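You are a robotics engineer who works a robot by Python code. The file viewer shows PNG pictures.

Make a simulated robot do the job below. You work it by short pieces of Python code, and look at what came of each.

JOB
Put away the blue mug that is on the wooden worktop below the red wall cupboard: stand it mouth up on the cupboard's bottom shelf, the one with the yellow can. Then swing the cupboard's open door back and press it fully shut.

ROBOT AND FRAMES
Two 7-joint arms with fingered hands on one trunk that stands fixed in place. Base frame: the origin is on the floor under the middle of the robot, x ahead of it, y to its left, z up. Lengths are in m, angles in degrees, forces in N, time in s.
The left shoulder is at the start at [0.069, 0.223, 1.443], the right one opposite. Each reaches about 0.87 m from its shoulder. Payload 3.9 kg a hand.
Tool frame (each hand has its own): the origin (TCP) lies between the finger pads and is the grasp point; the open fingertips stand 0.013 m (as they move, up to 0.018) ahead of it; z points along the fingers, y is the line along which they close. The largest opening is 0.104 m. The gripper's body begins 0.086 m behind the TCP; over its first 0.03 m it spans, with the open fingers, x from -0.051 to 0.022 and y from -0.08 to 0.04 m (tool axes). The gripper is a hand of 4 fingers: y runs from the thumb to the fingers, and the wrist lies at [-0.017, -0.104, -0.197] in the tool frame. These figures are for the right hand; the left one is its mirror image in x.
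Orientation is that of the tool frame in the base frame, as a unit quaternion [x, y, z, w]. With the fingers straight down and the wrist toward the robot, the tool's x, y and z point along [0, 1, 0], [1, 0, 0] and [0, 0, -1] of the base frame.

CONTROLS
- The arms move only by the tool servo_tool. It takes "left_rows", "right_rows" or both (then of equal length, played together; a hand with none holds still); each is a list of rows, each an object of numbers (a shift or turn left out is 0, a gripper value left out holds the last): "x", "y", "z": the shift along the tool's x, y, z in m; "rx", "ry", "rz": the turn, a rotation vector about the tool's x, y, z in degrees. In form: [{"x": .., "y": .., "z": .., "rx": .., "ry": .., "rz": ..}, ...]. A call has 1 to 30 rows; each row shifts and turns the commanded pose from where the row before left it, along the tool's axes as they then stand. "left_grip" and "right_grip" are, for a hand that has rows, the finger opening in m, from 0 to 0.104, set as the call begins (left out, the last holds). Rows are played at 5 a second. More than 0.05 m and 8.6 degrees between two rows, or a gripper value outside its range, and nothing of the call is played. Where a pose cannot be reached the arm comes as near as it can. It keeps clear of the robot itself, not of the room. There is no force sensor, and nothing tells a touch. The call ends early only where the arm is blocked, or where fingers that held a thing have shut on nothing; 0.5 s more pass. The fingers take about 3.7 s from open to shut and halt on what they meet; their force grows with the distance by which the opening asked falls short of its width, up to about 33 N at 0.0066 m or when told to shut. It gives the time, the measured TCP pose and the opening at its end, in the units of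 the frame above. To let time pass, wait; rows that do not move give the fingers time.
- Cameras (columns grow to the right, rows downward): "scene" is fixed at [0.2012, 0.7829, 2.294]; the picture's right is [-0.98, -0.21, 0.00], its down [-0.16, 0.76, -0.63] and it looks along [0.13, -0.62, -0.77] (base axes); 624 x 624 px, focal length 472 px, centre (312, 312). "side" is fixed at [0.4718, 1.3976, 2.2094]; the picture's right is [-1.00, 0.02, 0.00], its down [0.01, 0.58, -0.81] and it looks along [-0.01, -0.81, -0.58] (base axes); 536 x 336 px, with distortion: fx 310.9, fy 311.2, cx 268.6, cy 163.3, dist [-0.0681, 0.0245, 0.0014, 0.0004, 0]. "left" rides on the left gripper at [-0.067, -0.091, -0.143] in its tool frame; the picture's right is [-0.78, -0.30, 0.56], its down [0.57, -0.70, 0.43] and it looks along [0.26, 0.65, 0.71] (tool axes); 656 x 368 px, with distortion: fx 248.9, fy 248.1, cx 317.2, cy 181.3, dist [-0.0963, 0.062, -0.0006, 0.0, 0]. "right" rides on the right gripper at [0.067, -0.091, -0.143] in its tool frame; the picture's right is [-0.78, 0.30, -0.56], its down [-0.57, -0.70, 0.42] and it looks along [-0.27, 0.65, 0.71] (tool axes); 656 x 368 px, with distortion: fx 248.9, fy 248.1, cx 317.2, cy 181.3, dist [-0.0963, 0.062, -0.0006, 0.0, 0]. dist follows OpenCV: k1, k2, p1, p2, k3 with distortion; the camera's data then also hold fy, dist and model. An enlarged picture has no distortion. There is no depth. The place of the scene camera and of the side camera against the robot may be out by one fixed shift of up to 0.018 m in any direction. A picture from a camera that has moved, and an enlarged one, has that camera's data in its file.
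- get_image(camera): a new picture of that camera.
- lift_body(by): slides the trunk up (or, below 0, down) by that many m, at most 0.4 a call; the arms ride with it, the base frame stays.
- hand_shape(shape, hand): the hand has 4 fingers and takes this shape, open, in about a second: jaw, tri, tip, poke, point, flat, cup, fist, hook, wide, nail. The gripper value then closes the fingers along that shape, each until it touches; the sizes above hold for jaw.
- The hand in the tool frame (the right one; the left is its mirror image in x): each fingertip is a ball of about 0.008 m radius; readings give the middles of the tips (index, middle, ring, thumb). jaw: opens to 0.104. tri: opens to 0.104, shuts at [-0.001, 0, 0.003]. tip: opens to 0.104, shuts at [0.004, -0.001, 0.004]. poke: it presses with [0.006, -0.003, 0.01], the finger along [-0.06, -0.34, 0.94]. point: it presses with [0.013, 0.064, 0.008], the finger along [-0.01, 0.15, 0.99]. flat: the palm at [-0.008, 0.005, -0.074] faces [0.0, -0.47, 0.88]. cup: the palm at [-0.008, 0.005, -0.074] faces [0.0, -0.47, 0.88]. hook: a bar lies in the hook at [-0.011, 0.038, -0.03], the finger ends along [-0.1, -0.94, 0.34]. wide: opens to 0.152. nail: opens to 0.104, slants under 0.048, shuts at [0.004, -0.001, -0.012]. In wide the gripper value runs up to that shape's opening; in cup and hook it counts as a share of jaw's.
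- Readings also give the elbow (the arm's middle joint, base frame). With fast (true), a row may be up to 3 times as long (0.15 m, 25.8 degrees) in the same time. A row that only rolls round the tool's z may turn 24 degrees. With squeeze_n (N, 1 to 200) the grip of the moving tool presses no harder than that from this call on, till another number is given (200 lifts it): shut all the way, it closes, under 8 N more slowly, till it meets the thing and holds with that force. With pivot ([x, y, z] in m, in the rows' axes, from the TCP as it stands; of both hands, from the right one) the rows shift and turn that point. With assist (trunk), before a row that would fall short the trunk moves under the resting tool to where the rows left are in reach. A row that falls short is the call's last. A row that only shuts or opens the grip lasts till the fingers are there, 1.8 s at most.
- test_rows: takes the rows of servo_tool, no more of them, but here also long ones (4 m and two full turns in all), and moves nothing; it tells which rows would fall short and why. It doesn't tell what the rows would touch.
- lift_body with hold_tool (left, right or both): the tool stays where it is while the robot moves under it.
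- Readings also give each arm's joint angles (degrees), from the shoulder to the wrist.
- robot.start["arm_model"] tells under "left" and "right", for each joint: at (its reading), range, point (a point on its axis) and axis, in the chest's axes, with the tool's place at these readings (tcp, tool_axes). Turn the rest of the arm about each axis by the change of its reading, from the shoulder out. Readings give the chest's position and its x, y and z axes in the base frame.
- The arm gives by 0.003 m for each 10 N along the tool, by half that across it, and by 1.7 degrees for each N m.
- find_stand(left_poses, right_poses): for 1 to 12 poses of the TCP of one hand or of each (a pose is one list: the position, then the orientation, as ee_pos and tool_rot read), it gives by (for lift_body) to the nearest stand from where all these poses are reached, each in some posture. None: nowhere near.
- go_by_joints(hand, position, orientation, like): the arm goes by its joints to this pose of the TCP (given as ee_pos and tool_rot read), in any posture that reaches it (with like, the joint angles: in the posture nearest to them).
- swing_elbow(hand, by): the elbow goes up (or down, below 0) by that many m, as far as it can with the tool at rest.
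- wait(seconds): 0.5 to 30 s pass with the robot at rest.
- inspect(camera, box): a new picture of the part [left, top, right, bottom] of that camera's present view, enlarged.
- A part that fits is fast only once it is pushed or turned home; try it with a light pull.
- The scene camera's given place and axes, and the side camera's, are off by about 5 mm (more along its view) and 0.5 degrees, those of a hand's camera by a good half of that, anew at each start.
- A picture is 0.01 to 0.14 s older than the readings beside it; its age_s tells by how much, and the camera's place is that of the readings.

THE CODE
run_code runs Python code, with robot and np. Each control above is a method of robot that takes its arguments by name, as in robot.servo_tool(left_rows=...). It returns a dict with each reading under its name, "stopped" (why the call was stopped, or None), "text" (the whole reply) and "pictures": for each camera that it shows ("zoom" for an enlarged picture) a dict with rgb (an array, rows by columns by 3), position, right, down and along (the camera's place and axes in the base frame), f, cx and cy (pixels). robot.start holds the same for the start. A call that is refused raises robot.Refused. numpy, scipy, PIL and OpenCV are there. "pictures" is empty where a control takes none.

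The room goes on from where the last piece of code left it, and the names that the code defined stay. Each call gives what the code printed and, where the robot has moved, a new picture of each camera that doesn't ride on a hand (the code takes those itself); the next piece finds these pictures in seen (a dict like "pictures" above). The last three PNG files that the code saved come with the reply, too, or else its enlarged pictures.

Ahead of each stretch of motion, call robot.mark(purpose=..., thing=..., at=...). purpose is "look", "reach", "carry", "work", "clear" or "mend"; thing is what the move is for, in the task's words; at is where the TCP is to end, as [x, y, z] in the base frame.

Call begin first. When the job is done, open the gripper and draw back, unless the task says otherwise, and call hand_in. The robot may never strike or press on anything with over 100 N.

Request:
begin()

```text
The code runs in /workdir/runs/start0.
clock: 0.0
left_ee_pos: [0.4805, 0.3701, 1.6751]
left_tool_rot: [0.707, 0.707, 0.001, 0.0]
left_gripper_width: 0.1035
left_shape: jaw
left_fingertips: [[-0.0122, 0.0595, 0.0023], [0.0107, 0.0597, 0.004], [0.0354, 0.0593, 0.0005], [-0.0003, -0.0599, 0.001]]
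left_joint angles: [-3.8, 133.7, 42.6, 80.9, 123.0, -88.4, 19.5]
left_elbow: [0.1004, 0.419, 1.6573]
right_ee_pos: [0.3642, -0.0737, 1.7082]
right_tool_rot: [0.707, 0.707, 0.0, -0.002]
right_gripper_width: 0.1034
right_shape: jaw
right_fingertips: [[0.0128, 0.0596, 0.0037], [-0.0109, 0.0602, 0.0043], [-0.0356, 0.0587, 0.0003], [-0.0001, -0.06, 0.0003]]
right_joint angles: [139.6, 69.1, -62.2, 104.4, 115.8, -111.0, 73.8]
right_elbow: [0.2019, -0.3664, 1.6943]
trunk travel left (down, up): [-0.896, 0.044]
chest position: [0.0005, 0.0007, 1.4427]
chest axes: [[1.0, -0.0002, -0.0001], [0.0002, 1.0, -0.0001], [0.0001, 0.0001, 1.0]]
at 0 s; pictures: scene, side
```

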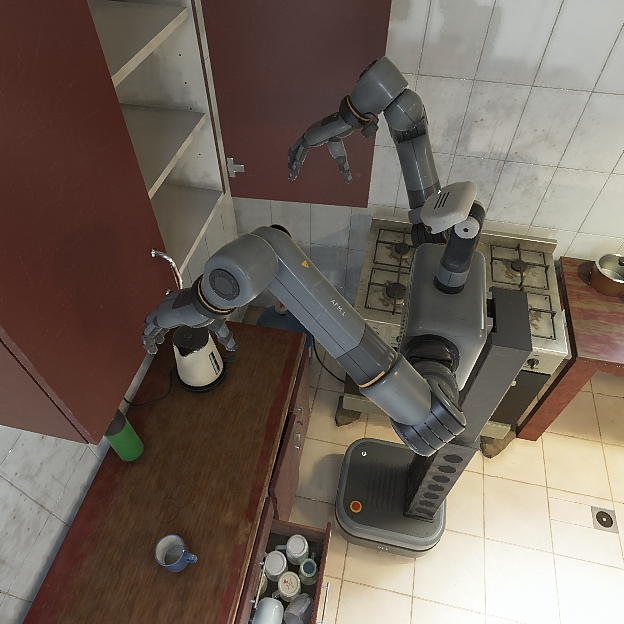

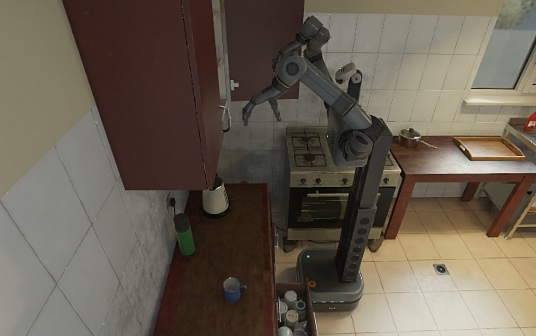

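```python
import json, cv2
from PIL import Image
print(robot.start.keys())
print(json.dumps(robot.start['arm_model'],default=str))
P={}
for c in ['scene','side','left','right']:
    r=robot.get_image(camera=c)
    p=r['pictures'][c]; P[c]=p
    print(c,{k:v for k,v in p.items() if k!='rgb'})
for c in ['left','right']:
    Image.fromarray(P[c]['rgb']).resize((1312,736),Image.LANCZOS).save(c+'.png')
Image.fromarray(P['scene']['rgb']).resize((1248,1248),Image.LANCZOS).save('scene.png')
```

```text
dict_keys(['stopped', 'text', 'clock', 'left_ee_pos', 'left_tool_rot', 'left_gripper_width', 'left_shape', 'left_fingertips', 'left_joint angles', 'left_elbow', 'right_ee_pos', 'right_tool_rot', 'right_gripper_width', 'right_shape', 'right_fingertips', 'right_joint angles', 'right_elbow', 'trunk travel left (down, up)', 'chest position', 'chest axes', 'pictures', 'arm_model'])
{"left": {"at": [-3.78, 133.71, 42.6, 80.94, 123.0, -88.37, 19.53], "range": [[-66.0, 170.0], [-23.0, 147.0], [-147.0, 147.0], [2.0, 144.0], [-164.0, 164.0], [-115.0, 115.0], [-172.0, 172.0]], "point": [[0.0698, 0.1534, 0.0001], [0.0685, 0.2229, 0.0001], [0.071, 0.2856, 0.06], [0.1, 0.4185, 0.2129], [0.1812, 0.4055, 0.2905], [0.3759, 0.3862, 0.4292], [0.409, 0.3862, 0.3852]], "axis": [[0.0, -0.9553, -0.2956], [0.9978, 0.0195, -0.0629], [-0.0294, -0.723, -0.6902], [0.632, 0.5215, -0.5733], [-0.7694, 0.3336, -0.5447], [-0.2663, -0.9427, -0.2011], [-0.6023, -0.0001, 0.7983]], "slides": [false, false, false, false, false, false, false], "tcp": [0.4805, 0.3694, 0.2327], "tool_axes": [[-0.0007, 1.0, -0.0003], [1.0, 0.0007, 0.0006], [0.0006, -0.0003, -1.0]]}, "right": {"at": [139.64, 69.06, -62.23, 104.4, 115.84, -110.98, 73.78], "range": [[-66.0, 170.0], [-23.0, 147.0], [-147.0, 147.0], [2.0, 144.0], [-164.0, 164.0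], [-115.0, 115.0], [-172.0, 172.0]], "point": [[0.0698, -0.1537, 0.0001], [0.0831, -0.2125, 0.0346], [0.1178, -0.2656, 0.0938], [0.2015, -0.3667, 0.2507], [0.213, -0.281, 0.3235], [0.2587, -0.0906, 0.4619], [0.2918, -0.0905, 0.418]], "axis": [[0.0, -0.9554, 0.2954], [0.7621, -0.1913, -0.6185], [0.3997, -0.6125, 0.6819], [-0.9116, -0.188, 0.3655], [-0.0068, 0.896, 0.444], [0.7672, -0.2801, 0.577], [0.6012, 0.0009, -0.7991]], "slides": [false, false, false, false, false, false, false], "tcp": [0.363, -0.0735, 0.2653], "tool_axes": [[0.0001, 1.0, 0.0012], [1.0, -0.0001, -0.0007], [-0.0007, 0.0012, -1.0]]}}
scene {'position': array([0.2012, 0.7829, 2.294 ]), 'right': array([-0.9776, -0.2103,  0.    ]), 'down': array([-0.163 ,  0.7575, -0.6321]), 'along': array([ 0.133 , -0.618 , -0.7749]), 'f': 472.4, 'cx': 312.0, 'cy': 312.0, 'age_s': 0.035}
side {'position': array([0.4718, 1.3976, 2.2094]), 'right': array([-0.9999,  0.017 ,  0.    ]), 'down': array([ 0.0099,  0.5803, -0.8143]), 'along': array([-0.0139, -0.8142, -0.5804]), 'f': 310.9, 'cx': 268.6, 'cy': 163.3, 'fy': 311.2, 'dist': array([-0.0681,  0.0245,  0.0014,  0.0004,  0.    ]), 'model': 'radial', 'age_s': 0.035}
left {'position': array([0.3903, 0.3039, 1.8181]), 'right': array([-0.2954, -0.776 , -0.5572]), 'down': array([-0.7015,  0.5721, -0.425 ]), 'along': array([ 0.6485,  0.2654, -0.7134]), 'f': 248.9, 'cx': 317.2, 'cy': 181.3, 'fy': 248.1, 'dist': array([-0.0963,  0.062 , -0.0006,  0.    ,  0.    ]), 'model': 'radial', 'age_s': 0.034}
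right {'position': array([ 0.2715, -0.0067,  1.8514]), 'right': array([ 0.2965, -0.7765,  0.556 ]), 'down': array([-0.7024, -0.5718, -0.424 ]), 'along': array([ 0.6471, -0.2648, -0.7149]), 'f': 248.9, 'cx': 317.2, 'cy': 181.3, 'fy': 248.1, 'dist': array([-0.0963,  0.062 , -0.0006,  0.    ,  0.    ]), 'model': 'radial', 'age_s': 0.015}
at 0 s; pictures: left.png, right.png, scene.png
```

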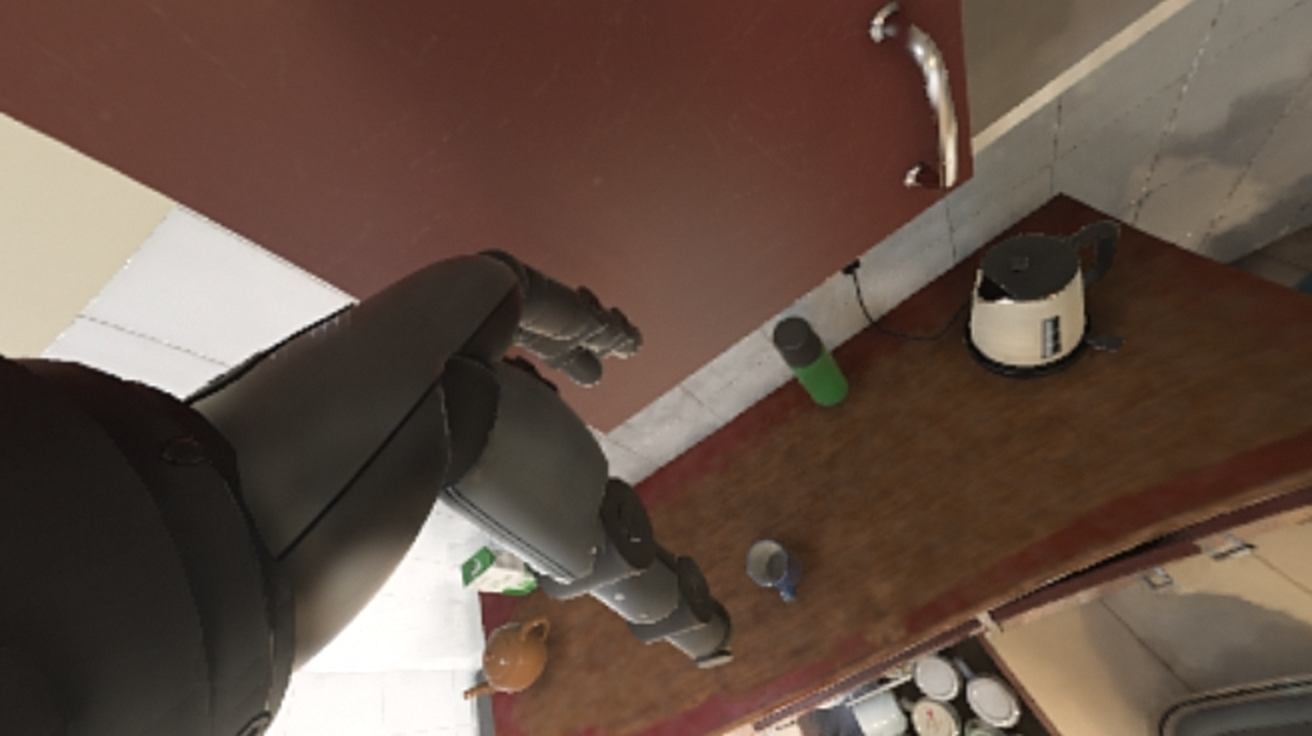

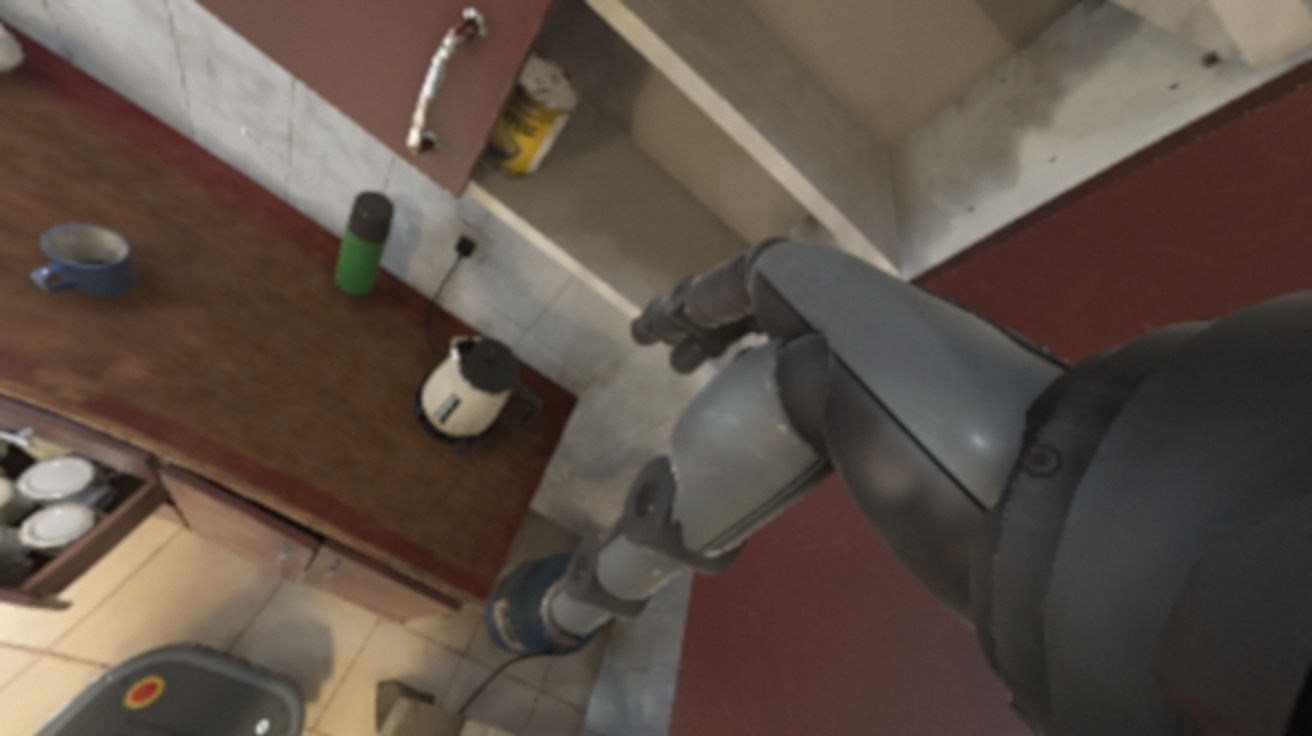

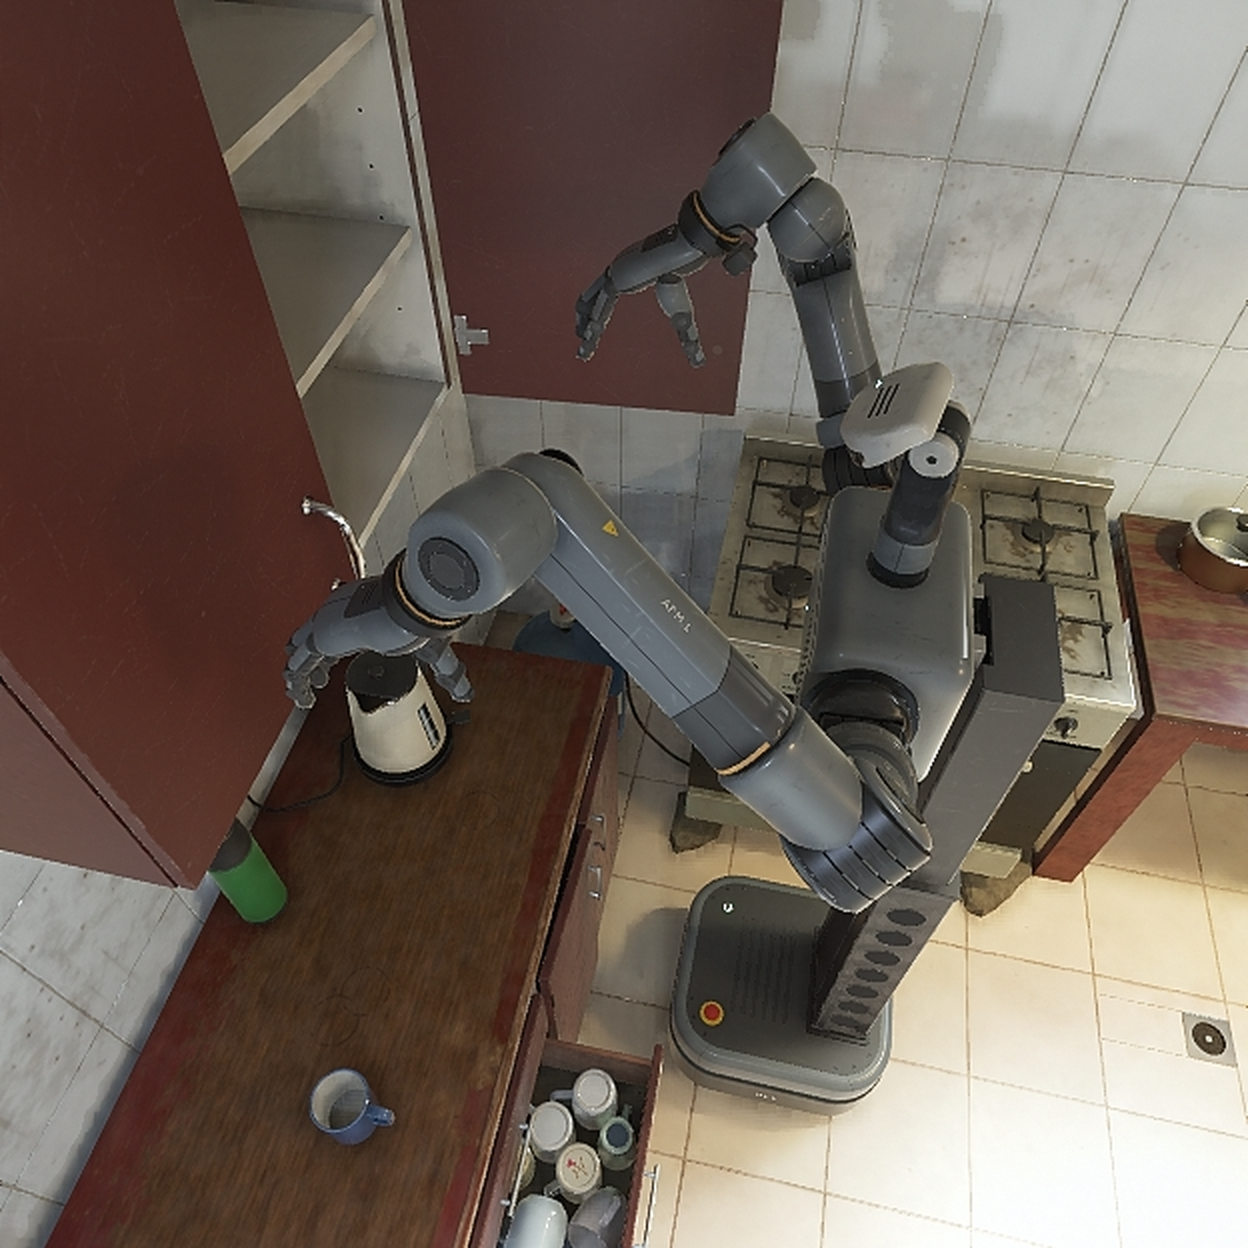

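```python
def zoom(c,box,name=None):
    r=robot.inspect(camera=c,box=box); p=r['pictures']['zoom']
    if name: Image.fromarray(p['rgb']).save(name)
    print(c,p['rgb'].shape,{k:v for k,v in p.items() if k!='rgb'})
    return p
Z={}
Z['m_sc']=zoom('scene',[125,505,225,605],'a.png')
Z['m_sd']=zoom('side',[195,262,275,318],'b.png')
Z['m_l']=zoom('left',[335,250,435,320],'c.png')
```

```text
scene (624, 624, 3) {'position': array([0.2012, 0.7829, 2.294 ]), 'right': array([-0.9776, -0.2103,  0.    ]), 'down': array([-0.163 ,  0.7575, -0.6321]), 'along': array([ 0.133 , -0.618 , -0.7749]), 'f': 2947.7, 'cx': 1166.9, 'cy': -1204.3, 'age_s': 0.035}
side (332, 536, 3) {'position': array([0.4718, 1.3976, 2.2094]), 'right': array([-0.9999,  0.017 ,  0.    ]), 'down': array([ 0.0099,  0.5803, -0.8143]), 'along': array([-0.0139, -0.8142, -0.5804]), 'f': 1777.9, 'cx': 463.8, 'cy': -567.3, 'age_s': 0.035}
left (373, 656, 3) {'position': array([0.3903, 0.3039, 1.8181]), 'right': array([-0.2954, -0.776 , -0.5572]), 'down': array([-0.7015,  0.5721, -0.425 ]), 'along': array([ 0.6485,  0.2654, -0.7134]), 'f': 1237.4, 'cx': -20.4, 'cy': -345.3, 'age_s': 0.034}
at 0 s; pictures: a.png, b.png, c.png
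```

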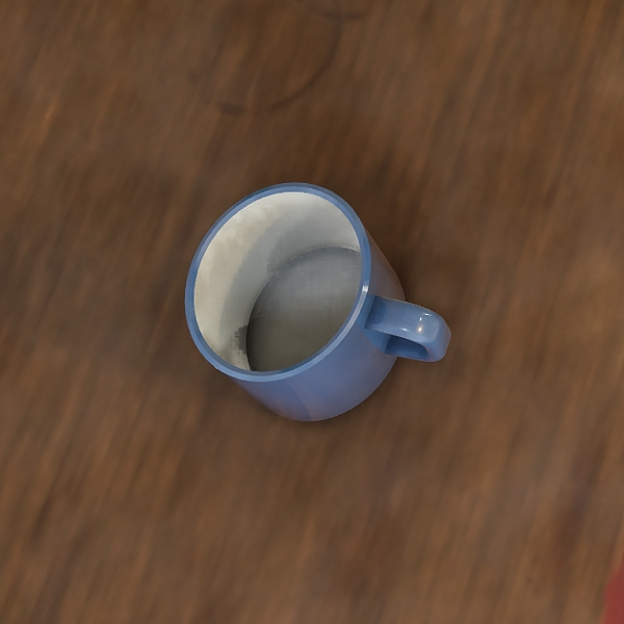

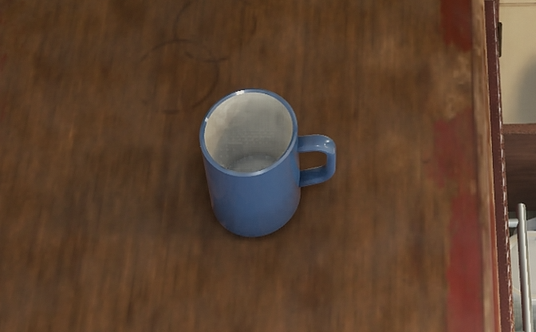

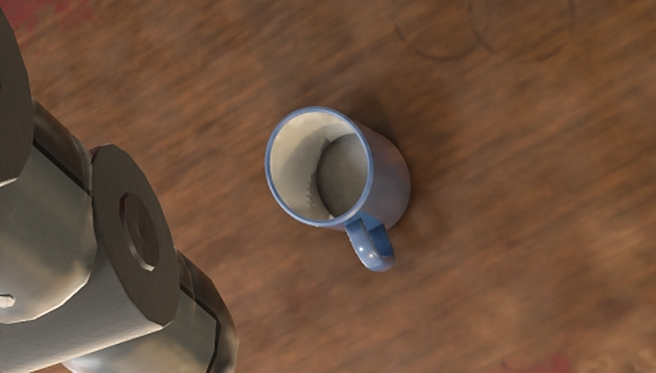

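```python
Z['m_r']=zoom('right',[0,95,100,165],'a.png')
Z['c_r']=zoom('right',[170,0,480,190],'b.png')
Z['c_sc']=zoom('scene',[100,80,320,300],'c.png')
```

```text
right (373, 656, 3) {'position': array([ 0.2715, -0.0067,  1.8514]), 'right': array([ 0.2965, -0.7765,  0.556 ]), 'down': array([-0.7024, -0.5718, -0.424 ]), 'along': array([ 0.6471, -0.2648, -0.7149]), 'f': 1261.6, 'cx': 1697.9, 'cy': 454.0, 'age_s': 0.015}
right (373, 656, 3) {'position': array([ 0.2715, -0.0067,  1.8514]), 'right': array([ 0.2965, -0.7765,  0.556 ]), 'down': array([-0.7024, -0.5718, -0.424 ]), 'along': array([ 0.6471, -0.2648, -0.7149]), 'f': 470.3, 'cx': 312.6, 'cy': 355.7, 'age_s': 0.015}
scene (624, 624, 3) {'position': array([0.2012, 0.7829, 2.294 ]), 'right': array([-0.9776, -0.2103,  0.    ]), 'down': array([-0.163 ,  0.7575, -0.6321]), 'along': array([ 0.133 , -0.618 , -0.7749]), 'f': 1339.9, 'cx': 601.3, 'cy': 658.0, 'age_s': 0.035}
at 0 s; pictures: a.png, b.png, c.png
```

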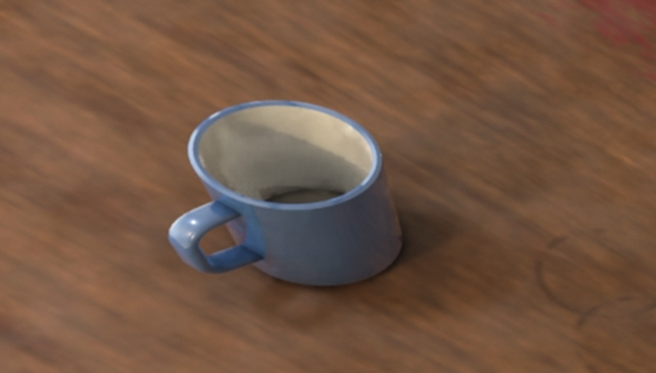

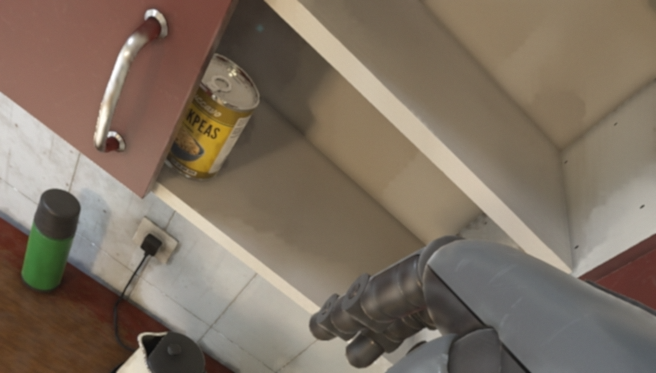

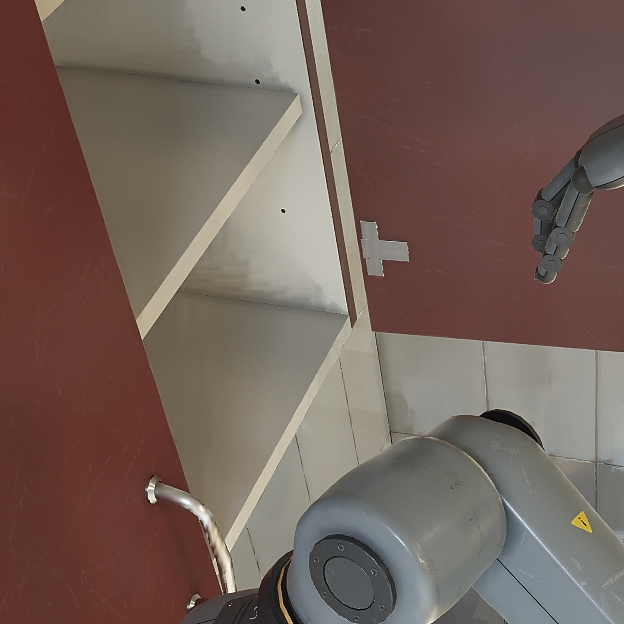

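```python
Z['d_sd']=zoom('side',[190,20,350,140],'a.png')
Z['h_l']=zoom('left',[400,0,560,110],'b.png')
Z['d_sc']=zoom('scene',[190,0,420,230],'c.png')
```

```text
side (332, 536, 3) {'position': array([0.4718, 1.3976, 2.2094]), 'right': array([-0.9999,  0.017 ,  0.    ]), 'down': array([ 0.0099,  0.5803, -0.8143]), 'along': array([-0.0139, -0.8142, -0.5804]), 'f': 840.2, 'cx': 264.2, 'cy': 394.8, 'age_s': 0.035}
left (373, 656, 3) {'position': array([0.3903, 0.3039, 1.8181]), 'right': array([-0.2954, -0.776 , -0.5572]), 'down': array([-0.7015,  0.5721, -0.425 ]), 'along': array([ 0.6485,  0.2654, -0.7134]), 'f': 800.5, 'cx': -210.2, 'cy': 606.5, 'age_s': 0.034}
scene (624, 624, 3) {'position': array([0.2012, 0.7829, 2.294 ]), 'right': array([-0.9776, -0.2103,  0.    ]), 'down': array([-0.163 ,  0.7575, -0.6321]), 'along': array([ 0.133 , -0.618 , -0.7749]), 'f': 1281.6, 'cx': 331.0, 'cy': 846.5, 'age_s': 0.035}
at 0 s; pictures: a.png, b.png, c.png
```

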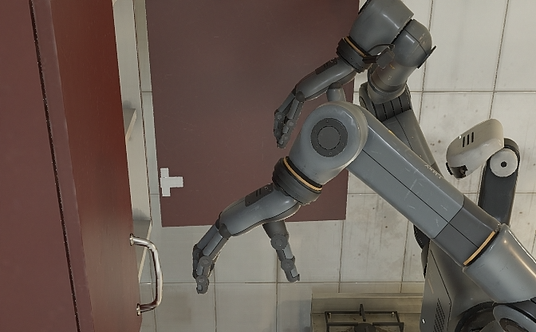

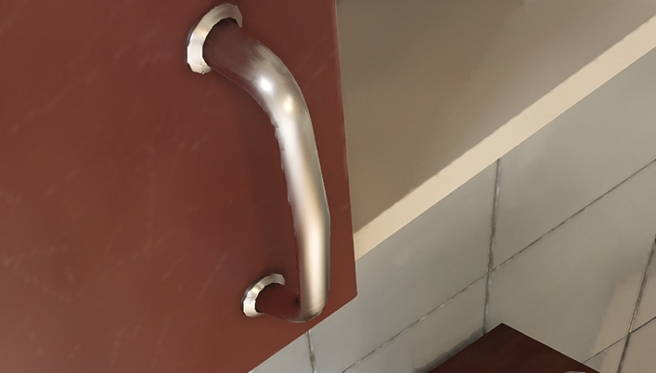

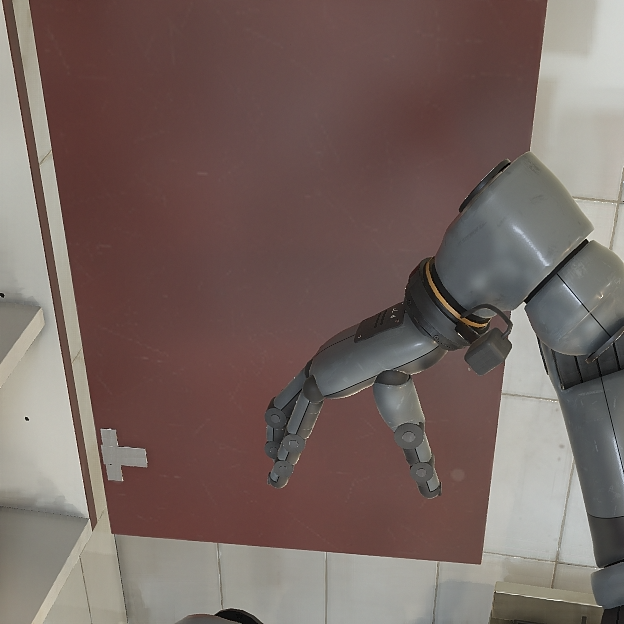

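```python
from scipy.spatial.transform import Rotation as Rot, Slerp
from scipy.optimize import least_squares
np.set_printoptions(precision=4,suppress=True,linewidth=160)
def ray(p,u,v):
    fy=p.get('fy',p['f'])
    if 'dist' in p:
        K=np.array([[p['f'],0,p['cx']],[0,fy,p['cy']],[0,0,1.]])
        x,y=cv2.undistortPointsIter(np.array([[[u,v]]],float),K,np.array(p['dist'],float),None,None,(3,100,1e-9))[0,0]
    else: x,y=(u-p['cx'])/p['f'],(v-p['cy'])/fy
    d=np.array(p['along'])+x*np.array(p['right'])+y*np.array(p['down'])
    return np.array(p['position']),d/np.linalg.norm(d)
def proj(p,X):
    X=np.atleast_2d(X)-p['position']
    z=X@p['along'];x=X@p['right']/z;y=X@p['down']/z
    if 'dist' in p:
        k1,k2,p1,p2,k3=p['dist'];r2=x*x+y*y;f=1+k1*r2+k2*r2**2+k3*r2**3
        x,y=x*f+2*p1*x*y+p2*(r2+2*x*x),y*f+p1*(r2+2*y*y)+2*p2*x*y
    return np.stack([p['f']*x+p['cx'],p.get('fy',p['f'])*y+p['cy']],-1)
def tri(*obs):
    A=np.zeros((3,3));b=np.zeros(3);rs=[ray(*o) for o in obs]
    for o,d in rs:
        M=np.eye(3)-np.outer(d,d);A+=M;b+=M@o
    X=np.linalg.solve(A,b)
    return X,[round(float(np.linalg.norm(np.cross(X-o,d))),4) for o,d in rs]
def onpl(p,u,v,ax,val):
    o,d=ray(p,u,v);return o+d*(val-o[ax])/d[ax]
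print('mug rim',tri((Z['m_sc'],278.5,282),(Z['m_sd'],248.5,132.5),(Z['m_l'],319,167),(Z['m_r'],285,154.5)))
print('mug rim LR',tri((Z['m_l'],319,167),(Z['m_r'],285,154.5)))
print('mug rim ss',tri((Z['m_sc'],278.5,282),(Z['m_sd'],248.5,132.5)))
print('closed door lower corner',tri((Z['h_l'],357,296),(Z['c_r'],141,198)))
print('handle top',tri((Z['h_l'],214,38),(Z['c_r'],156,24),(Z['c_sc'],152,489),(Z['d_sd'],132,240)))
print('handle top',tri((Z['h_l'],214,38),(Z['c_r'],156,24)))
print('handle low',tri((Z['h_l'],264,296),(Z['c_r'],115,141)))
print('door hinge low',tri((Z['d_sc'],111,533),(Z['d_sd'],162,226)))
print('door free low',tri((Z['d_sc'],481,564),(Z['d_sd'],346,219.5)))
print('worktop corner back',tri((P['left'],530,96.5),(P['right'],289,198.5)))
print('worktop corner front',tri((P['scene'],306,333),(P['side'],267,183)))
```

```text
mug rim (array([0.6341, 0.5572, 0.914 ]), [0.0084, 0.0049, 0.0038, 0.0037])
mug rim LR (array([0.6324, 0.553 , 0.9178]), [0.0028, 0.0028])
mug rim ss (array([0.6286, 0.5693, 0.9402]), [0.0003, 0.0003])
closed door lower corner (array([0.6731, 0.1032, 1.4464]), [0.0021, 0.0021])
handle top (array([0.6677, 0.1492, 1.6214]), [0.0011, 0.0049, 0.0089, 0.0072])
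handle top (array([0.673 , 0.1466, 1.6183]), [0.0017, 0.0017])
handle low (array([0.6715, 0.1474, 1.4903]), [0.0023, 0.0023])
door hinge low (array([ 0.6532, -0.229 ,  1.4794]), [0.0043, 0.0043])
door free low (array([ 0.2713, -0.2479,  1.4854]), [0.0009, 0.0009])
worktop corner back (array([ 0.983 , -0.2794,  0.8326]), [0.0008, 0.0008])
worktop corner front (array([ 0.4511, -0.256 ,  0.8629]), [0.0039, 0.0039])
at 0 s; pictures: none, as the robot has not moved
```

```python
S=robot.start
def pose(r,h): return np.array(r[h+'_ee_pos']),Rot.from_quat(r[h+'_tool_rot'])
def tips(r,h):
    p,R=pose(r,h);return p+R.apply(np.array(r[h+'_fingertips']))
def draw(p,pts,name,scale=1,col=(0,255,0),lines=()):
    im=np.ascontiguousarray(p['rgb']).copy()
    if scale!=1: im=cv2.resize(im,None,fx=scale,fy=scale,interpolation=cv2.INTER_CUBIC)
    if len(pts):
      for u,v in proj(p,np.array(pts)):
        if abs(u)<5000 and abs(v)<5000: cv2.circle(im,(int(round(u*scale)),int(round(v*scale))),3,col,1)
    for L in lines:
        q=proj(p,np.array(L))*scale
        cv2.polylines(im,[np.round(np.clip(q,-1e4,1e4)).astype(np.int32)],False,col,1,cv2.LINE_AA)
    Image.fromarray(im).save(name)
Z['tl_sc']=zoom('scene',[135,280,245,390])
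Z['tr_sc']=zoom('scene',[270,110,370,210])
Z['t_sd']=zoom('side',[225,45,310,135])
T=np.vstack([tips(S,'left'),tips(S,'right')])
draw(Z['tl_sc'],T,'a.png');draw(Z['tr_sc'],T,'b.png');draw(Z['t_sd'],T,'c.png',2)
for k in ['tl_sc','tr_sc','t_sd']: print(proj(Z[k],T))
```

```text
scene (624, 624, 3) {'position': array([0.2012, 0.7829, 2.294 ]), 'right': array([-0.9776, -0.2103,  0.    ]), 'down': array([-0.163 ,  0.7575, -0.6321]), 'along': array([ 0.133 , -0.618 , -0.7749]), 'f': 2679.7, 'cx': 1004.1, 'cy': 181.5, 'age_s': 0.035}
scene (624, 624, 3) {'position': array([0.2012, 0.7829, 2.294 ]), 'right': array([-0.9776, -0.2103,  0.    ]), 'down': array([-0.163 ,  0.7575, -0.6321]), 'along': array([ 0.133 , -0.618 , -0.7749]), 'f': 2947.7, 'cx': 262.1, 'cy': 1260.5, 'age_s': 0.035}
side (332, 536, 3) {'position': array([0.4718, 1.3976, 2.2094]), 'right': array([-0.9999,  0.017 ,  0.    ]), 'down': array([ 0.0099,  0.5803, -0.8143]), 'along': array([-0.0139, -0.8142, -0.5804]), 'f': 1128.6, 'cx': 272.0, 'cy': 434.5, 'age_s': 0.035}
[[ 182.7683  233.9995]
 [ 151.8762  298.286 ]
 [ 114.6244  359.5237]
 [ 557.0327  332.8718]
 [ 897.3492 -623.3516]
 [ 910.4598 -657.5226]
 [ 928.7666 -702.0393]
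 [1217.6632 -612.2493]]
[[-641.374  1318.2501]
 [-675.3557 1388.9659]
 [-716.3332 1456.328 ]
 [-229.679  1427.0107]
 [ 144.6729  375.1542]
 [ 159.0948  337.5657]
 [ 179.2324  288.5969]
 [ 497.0219  387.3669]]
[[188.2349 272.8037]
 [187.1201 284.8065]
 [186.2702 293.4041]
 [305.1428 276.285 ]
 [289.6849 102.6234]
 [288.7004  97.0472]
 [289.2981  87.9675]
 [379.8944  96.0076]]
at 0 s; pictures: a.png, b.png, c.png
```

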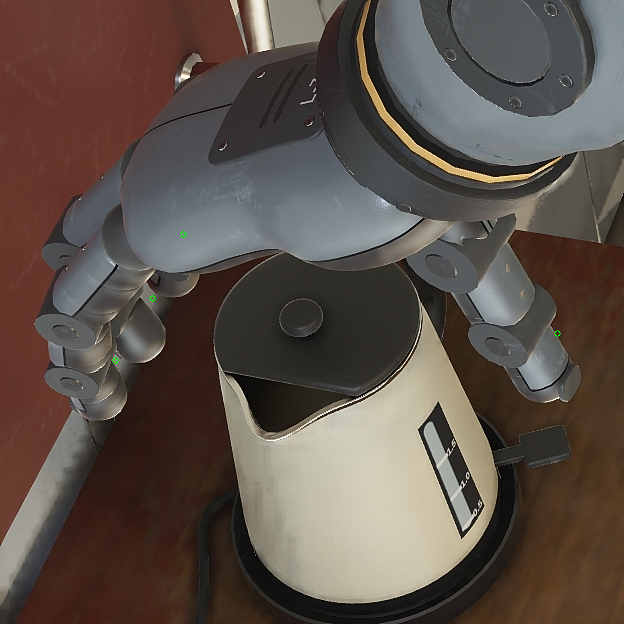

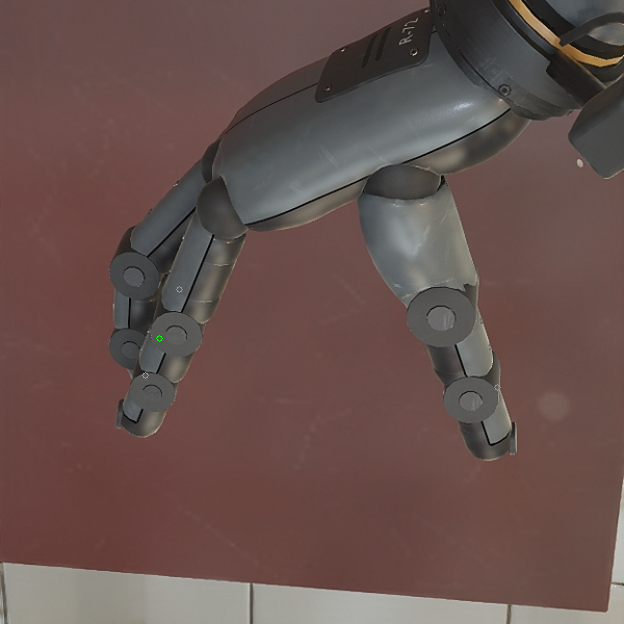

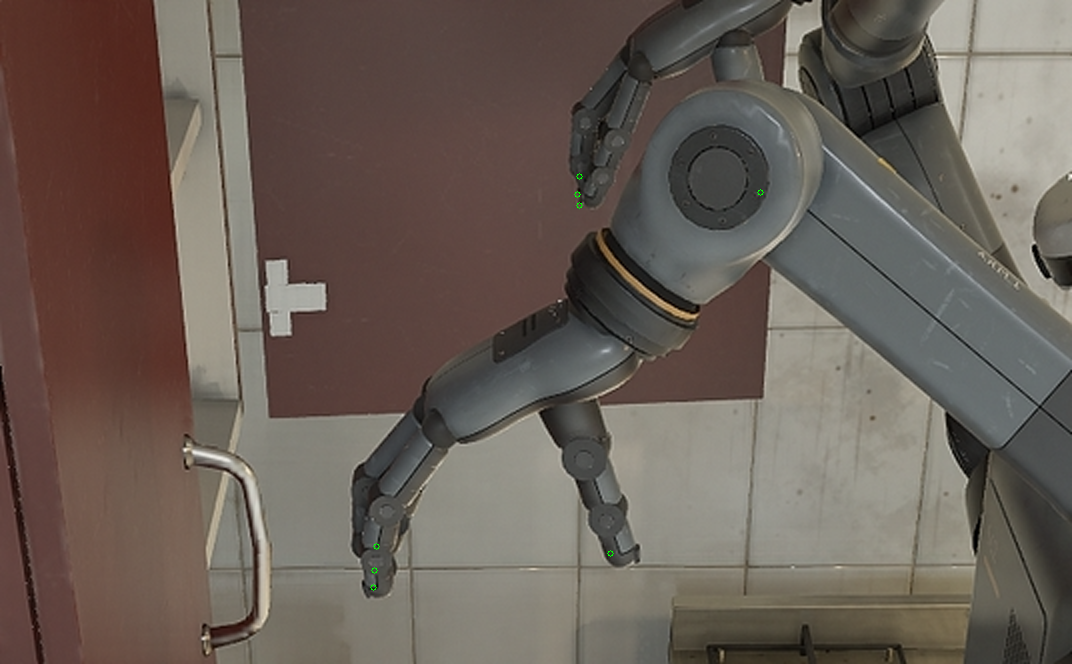

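```python
Z['k_l']=zoom('left',[460,80,580,200],'a.png')
Z['k_r']=zoom('right',[150,80,310,240],'b.png')
Z['k_sd']=zoom('side',[110,160,290,270],'c.png')
```

```text
left (373, 656, 3) {'position': array([0.3903, 0.3039, 1.8181]), 'right': array([-0.2954, -0.776 , -0.5572]), 'down': array([-0.7015,  0.5721, -0.425 ]), 'along': array([ 0.6485,  0.2654, -0.7134]), 'f': 743.1, 'cx': -294.4, 'cy': 314.2, 'age_s': 0.034}
right (373, 656, 3) {'position': array([ 0.2715, -0.0067,  1.8514]), 'right': array([ 0.2965, -0.7765,  0.556 ]), 'down': array([-0.7024, -0.5718, -0.424 ]), 'along': array([ 0.6471, -0.2648, -0.7149]), 'f': 558.0, 'cx': 530.4, 'cy': 235.9, 'age_s': 0.015}
side (332, 536, 3) {'position': array([0.4718, 1.3976, 2.2094]), 'right': array([-0.9999,  0.017 ,  0.    ]), 'down': array([ 0.0099,  0.5803, -0.8143]), 'along': array([-0.0139, -0.8142, -0.5804]), 'f': 906.8, 'cx': 473.2, 'cy': 12.1, 'age_s': 0.035}
at 0 s; pictures: a.png, b.png, c.png
```

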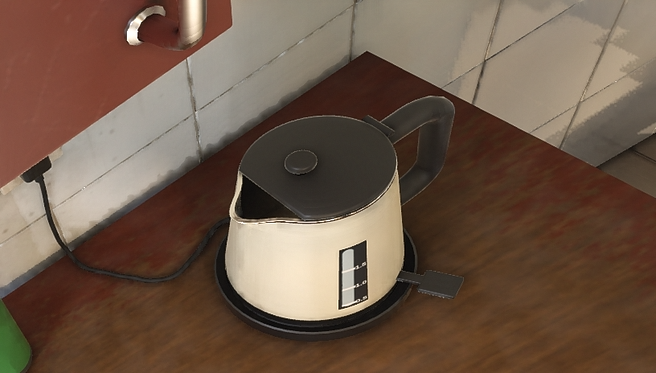

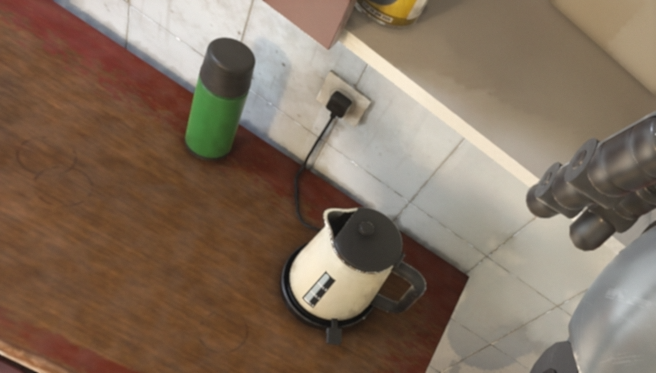

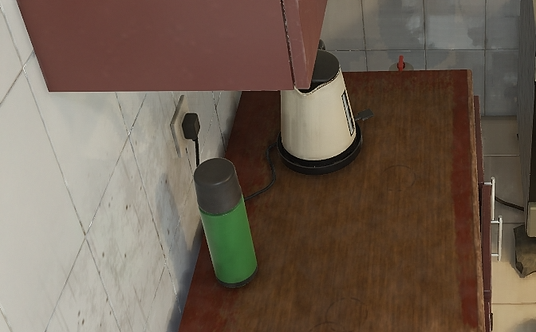

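```python
def camof(k):
    if k in P: return k
    return {'sc':'scene','sd':'side','l':'left','r':'right'}[k.split('_')[-1]]
def pic(k): return P[k] if k in P else Z[k]
known=[('tl_sc',545,378,T[3]),('tl_sc',99,396,T[2]),('tl_sc',141,336,T[1]),('tr_sc',487,438,T[7]),('tr_sc',143,417,T[4]),
       ('t_sd',310.5,276.5,T[3]),('t_sd',188.5,292,T[2]),('t_sd',295.5,98.5,T[4]),('c_r',322,326,T[4]),('c_r',361,352,T[5])]
feat={'mug':[('m_sc',278.5,282),('m_sd',248.5,132.5),('m_l',319,167),('m_r',285,154.5)],
'cdoor':[('h_l',357,296),('c_r',141,198)],
'htop':[('h_l',214,38),('c_r',156,24),('c_sc',152,489),('t_sd',93.5,226)],
'hlow':[('h_l',264,296),('c_r',115,141),('t_sd',103,319.5),('tl_sc',187,73)],
'dh':[('d_sc',111,533),('t_sd',134.8,208.7)],
'df':[('d_sc',481,564),('t_sd',382,199.2)],
'wb':[('k_l',366,51),('k_r',468,276)],
'wf':[('scene',306,333),('k_sd',472,69)],
'knob':[('k_l',301,160),('k_r',367,228),('tl_sc',300,317)],
'lever':[('k_l',440,283),('k_r',334,336),('tl_sc',544,445),('k_sd',366,114)],
'flask':[('k_r',232,54),('k_sd',214,171),('left',395.5,166)],
'shelfR':[('c_sc',348,316),('t_sd',119,200)],
'shelf2R':[('c_sc',298,94),('t_sd',99,49.5)],
}
cams=['scene','side','left','right']
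def corr(p,c,x):
    i=cams.index(c);q=dict(p)
    R=Rot.from_rotvec(x[6*i+3:6*i+6])
    q['position']=p['position']+x[6*i:6*i+3]+(x[24:27] if i<2 else 0)
    for k in ['right','down','along']: q[k]=R.apply(p[k])
    return q
names=list(feat)
X0=np.concatenate([np.zeros(27)]+[tri(*[(pic(k),u,v) for k,u,v in feat[n]])[0] for n in names])
def res(x):
    r=[]
    for i in range(4):
        s=1 if i<2 else .6
        r+=list(x[6*i:6*i+3]/(.005*s))+list(x[6*i+3:6*i+6]/(np.radians(.4)*s))
    r+=list(x[24:27]/.01)
    for k,u,v,X in known:
        o,d=ray(corr(pic(k),camof(k),x),u,v);r+=list(np.cross(X-o,d)/.002)
    for j,n in enumerate(names):
        X=x[27+3*j:30+3*j]
        for k,u,v in feat[n]:
            o,d=ray(corr(pic(k),camof(k),x),u,v);r+=list(np.cross(X-o,d)/(np.linalg.norm(X-o)/pic(k)['f']*1.+.0005))
    g=lambda n:x[27+3*names.index(n):30+3*names.index(n)]
    r+=[(g('dh')[2]-g('df')[2])/.001,(g('dh')[2]-g('cdoor')[2])/.002,(g('wb')[2]-g('wf')[2])/.002]+list((g('htop')-g('hlow'))[:2]/.001)
    return np.array(r)
sol=least_squares(res,X0,loss='soft_l1');BA=sol.x
print(sol.cost,BA[:24].reshape(4,6),BA[24:27])
cov=np.linalg.inv(sol.jac.T@sol.jac)
for j,n in enumerate(names): print(n,BA[27+3*j:30+3*j],np.sqrt(np.diag(cov))[27+3*j:30+3*j])
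C=lambda k:corr(pic(k),camof(k),BA)
```

```text
8.187875370779137 [[-0.0009  0.0012  0.0043 -0.0048  0.0021  0.0041]
 [ 0.0004 -0.0032 -0.003   0.0052  0.0002  0.0061]
 [ 0.0023 -0.0036  0.0029  0.0012 -0.0005 -0.0009]
 [-0.0013 -0.0004  0.0015 -0.0016 -0.0002  0.0007]] [-0.0019 -0.0079  0.0027]
mug [0.6343 0.5526 0.9152] [0.003  0.0031 0.0059]
cdoor [0.6719 0.1016 1.4504] [0.0029 0.0022 0.0033]
htop [0.6702 0.1453 1.6226] [0.0017 0.0019 0.0019]
hlow [0.6701 0.1453 1.4952] [0.0017 0.0019 0.0023]
dh [ 0.6703 -0.2831  1.4504] [0.0029 0.0054 0.0036]
df [ 0.2741 -0.3171  1.4504] [0.0022 0.0059 0.0037]
wb [ 0.9885 -0.2879  0.8256] [0.0084 0.007  0.0122]
wf [ 0.4544 -0.3007  0.8255] [0.004  0.0114 0.0122]
knob [ 0.7867 -0.0347  1.0621] [0.004  0.0036 0.0067]
lever [ 0.6897 -0.1031  0.8615] [0.0038 0.0044 0.0082]
flask [0.8994 0.2872 1.0868] [0.0041 0.0032 0.0054]
shelfR [ 0.6936 -0.2827  1.465 ] [0.0036 0.0081 0.0057]
shelf2R [ 0.7038 -0.2804  1.7013] [0.0037 0.0084 0.0044]
at 0 s; pictures: none, as the robot has not moved
```

```python
ks=['m_sc','m_sd','m_l','m_r']
edges={}
for k in ks:
    im=Z[k]['rgb'].astype(int)
    m=((im[...,2]-im[...,0])>-14).astype(np.uint8)
    m=cv2.morphologyEx(m,cv2.MORPH_OPEN,np.ones((3,3),np.uint8))
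    cs,_=cv2.findContours(m,cv2.RETR_EXTERNAL,cv2.CHAIN_APPROX_NONE)
    edges[k]=max(cs,key=cv2.contourArea)[:,0]
rimpts={'m_sc':[(185,300),(296,182),(371,270),(258,381),(212,226),(330,348)],
'm_sd':[(199,139),(251,89),(298,128),(245,176)],
'm_l':[(265,160),(314,106),(374,172),(324,227)],
'm_r':[(188,149),(268,99),(382,162),(298,209)]}
botpts={'m_sc':[(312,421),(375,391),(280,414)],'m_sd':[(253,237),(290,220),(222,223)],'m_l':[(410,188),(398,218),(400,154)],'m_r':[(327,286),(393,262),(275,278)]}
def rm(x):
    r=[]
    for k in ks:
        for u,v in rimpts[k]: r.append(np.linalg.norm(onpl(C(k),u,v,2,x[2])[:2]-x[:2])-x[3])
        for u,v in botpts[k]: r.append(np.linalg.norm(onpl(C(k),u,v,2,x[4])[:2]-x[:2])-x[5])
    return np.array(r)
s=least_squares(rm,[.634,.553,.915,.042,.825,.04]);print(s.x,np.abs(s.fun).max());MUG=s.x
print('handle top outer',tri((C('m_sc'),436,328),(C('m_sd'),331,143),(C('m_l'),371,256),(C('m_r'),182,229)))
print('handle root',tri((C('m_sc'),371,312),(C('m_sd'),299,143),(C('m_l'),353,224),(C('m_r'),229,208)))
# hand outline (right hand, seen from its index side)
pR,RR=pose(S,'right')
def tool_pt(u,v,x):
    X=onpl(C('tr_sc'),u,v,1,pR[1]+x);return RR.inv().apply(X-pR)
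for n,u,v,x in [('idx tip',143,417,.012),('dip',152,392,.021),('pip',175,336,.022),('mcp',220,208,.018),('mcp in',246,235,.012),('palm',300,222,.012),('web',358,197,.008),('th base in',362,235,.005),('th in',385,280,.003),('th mcp',440,316,.012),('th ip',470,400,.01),('th ip in',445,402,0.0),('back',235,120,0),('cam1',570,130,.06),('cam2',598,176,.07)]:
    print(n,tool_pt(u,v,x))
print('can', [onpl(C('c_r'),u,v,2,1.467) for u,v in [(168,163),(196,179),(218,171)]])
print('shelf edge', [onpl(C('c_r'),u,v,2,1.467) for u,v in [(158,183),(316,305)]], [onpl(C('h_l'),u,v,2,1.467) for u,v in [(355,232),(655,10)]])
print('closed door left', onpl(C('scene'),97,444.5,2,1.45), onpl(C('k_sd'),309,88,2,1.45),onpl(C('k_sd'),49,91,2,1.45))
```

```text
[0.6349 0.5523 0.9161 0.0392 0.8219 0.0355] 0.0014084032956952486
handle top outer (array([0.5702, 0.5522, 0.8993]), [0.0044, 0.0016, 0.0032, 0.0029])
handle root (array([0.5957, 0.5522, 0.8988]), [0.0003, 0.0012, 0.0012, 0.0017])
idx tip [0.012  0.0581 0.0045]
dip [ 0.021   0.0522 -0.0122]
pip [ 0.0221  0.0435 -0.0356]
mcp [ 0.0182  0.0287 -0.0815]
mcp in [ 0.0122  0.0216 -0.0693]
palm [ 0.0122  0.0039 -0.0763]
web [ 0.0082 -0.014  -0.085 ]
th base in [ 0.0052 -0.0151 -0.07  ]
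th in [ 0.0032 -0.0228 -0.0536]
th mcp [ 0.0121 -0.0429 -0.0487]
th ip [ 0.01   -0.0541 -0.0174]
th ip in [ 0.     -0.0443 -0.0085]
back [ 0.0003  0.0277 -0.1017]
cam1 [ 0.0604 -0.0848 -0.145 ]
cam2 [ 0.0704 -0.095  -0.1376]
can [array([0.7272, 0.1054, 1.467 ]), array([0.7361, 0.0719, 1.467 ]), array([0.7747, 0.0604, 1.467 ])]
shelf edge [array([0.69  , 0.0968, 1.467 ]), array([ 0.6911, -0.1286,  1.467 ])] [array([0.6919, 0.086 , 1.467 ]), array([ 0.6941, -0.0535,  1.467 ])]
closed door left [0.6736 0.4971 1.45  ] [0.6711 0.4974 1.45  ] [1.0024 0.4998 1.45  ]
at 0 s; pictures: none, as the robot has not moved
```

```python
AM=S['arm_model']
def fk(h,q,cz=1.4427):
    m=AM[h];R=np.eye(3);t=np.zeros(3);pts=[]
    for i in range(7):
        p=np.array(m['point'][i]);a=np.array(m['axis'][i]);a=a/np.linalg.norm(a)
        pts.append(R@p+t)
        Ri=Rot.from_rotvec(a*np.radians(q[i]-m['at'][i])).as_matrix()
        t=R@(p-Ri@p)+t;R=R@Ri
    c=np.array([0,0,cz])
    return R@np.array(m['tcp'])+t+c,Rot.from_matrix(R@np.array(m['tool_axes']).T),np.array(pts)+c
def side_L(psi,th):
    R0=Rot.from_matrix(np.array([[0,0,-1],[0,1,0],[1,0,0]]).T)
    return Rot.from_euler('z',psi,degrees=True)*Rot.from_euler('y',th,degrees=True)*R0
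def palm_down(psi,th):
    R0=Rot.from_matrix(np.array([[0,1,0],[0,0,1],[1,0,0]]).T)
    return Rot.from_euler('z',psi,degrees=True)*Rot.from_euler('y',th,degrees=True)*R0
def PQ(p,R): return [float(v) for v in list(p)+list(R.as_quat())]
def torows(p0,R0,poses):
    rows=[]
    for p,R in poses:
        d=R0.inv().apply(np.array(p)-p0);rv=(R0.inv()*R).as_rotvec(degrees=True)
        rows.append(dict(zip(['x','y','z','rx','ry','rz'],[round(float(v),5) for v in list(d)+list(rv)])))
        p0,R0=np.array(p),R
    return rows
G=(np.array([.639,.552,.889]),side_L(-6,30))
PL=(np.array([.775,-.08,1.533]),side_L(-40,30))
print(robot.find_stand(left_poses=[PQ(*G)])['text'])
print(robot.find_stand(left_poses=[PQ(*PL)])['text'])
print(robot.find_stand(right_poses=[PQ([.37,-.36,1.51],palm_down(50,0)),PQ([.46,-.09,1.51],palm_down(35,0)),PQ([.665,0,1.51],palm_down(10,0))])['text'])
pL,RL=pose(S,'left')
r=robot.test_rows(left_rows=torows(pL,RL,[(G[0]+[-.1,0,.35+.07],G[1]),(G[0]+[0,0,.35],G[1])]));print(r)
r=robot.test_rows(right_rows=torows(pR,RR,[(np.array([.42,-.42,1.51]),palm_down(45,0))]));print(r)
print('drawer',tri((C('scene'),330,523),(C('side'),309,281)), tri((C('scene'),330,523),(C('right'),34,303)))
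```

```text
by: -0.3
by: 0.0
by: 0.0
{'stopped': None, 'text': 'every row is in reach\nleft fingertips at the last pose, as now bent (base frame): [[0.653, 0.609, 1.248], [0.643, 0.611, 1.227], [0.627, 0.612, 1.208], [0.633, 0.491, 1.238]]', 'every row is in reach': '', 'left fingertips at the last pose, as now bent (base frame)': [[0.653, 0.609, 1.248], [0.643, 0.611, 1.227], [0.627, 0.612, 1.208], [0.633, 0.491, 1.238]], 'pictures': {}}
{'stopped': None, 'text': 'right hand would fall short: row 1 (row 1: joint 2, 4 at its end (1 is at the shoulder); short by 0.242 m and 59.0 degrees; another posture of the arm reaches the last pose; with assist the robot looks for a place from which the rows are in reach)\nright fingertips at the last pose, as now bent (base frame): [[0.413, -0.409, 1.569], [0.43, -0.425, 1.571], [0.444, -0.445, 1.57], [0.42, -0.42, 1.45]]', 'right hand would fall short': 'row 1 (row 1: joint 2, 4 at its end (1 is at the shoulder); short by 0.242 m and 59.0 degrees; another posture of the arm reaches the last pose; with assist the robot looks for a place from which the rows are in reach)', 'right fingertips at the last pose, as now bent (base frame)': [[0.413, -0.409, 1.569], [0.43, -0.425, 1.571], [0.444, -0.445, 1.57], [0.42, -0.42, 1.45]], 'pictures': {}}
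drawer (array([0.2251, 0.2979, 0.5583]), [0.0104, 0.0104]) (array([0.2371, 0.2814, 0.5153]), [0.0017, 0.0017])
at 0 s; pictures: scene, side
```

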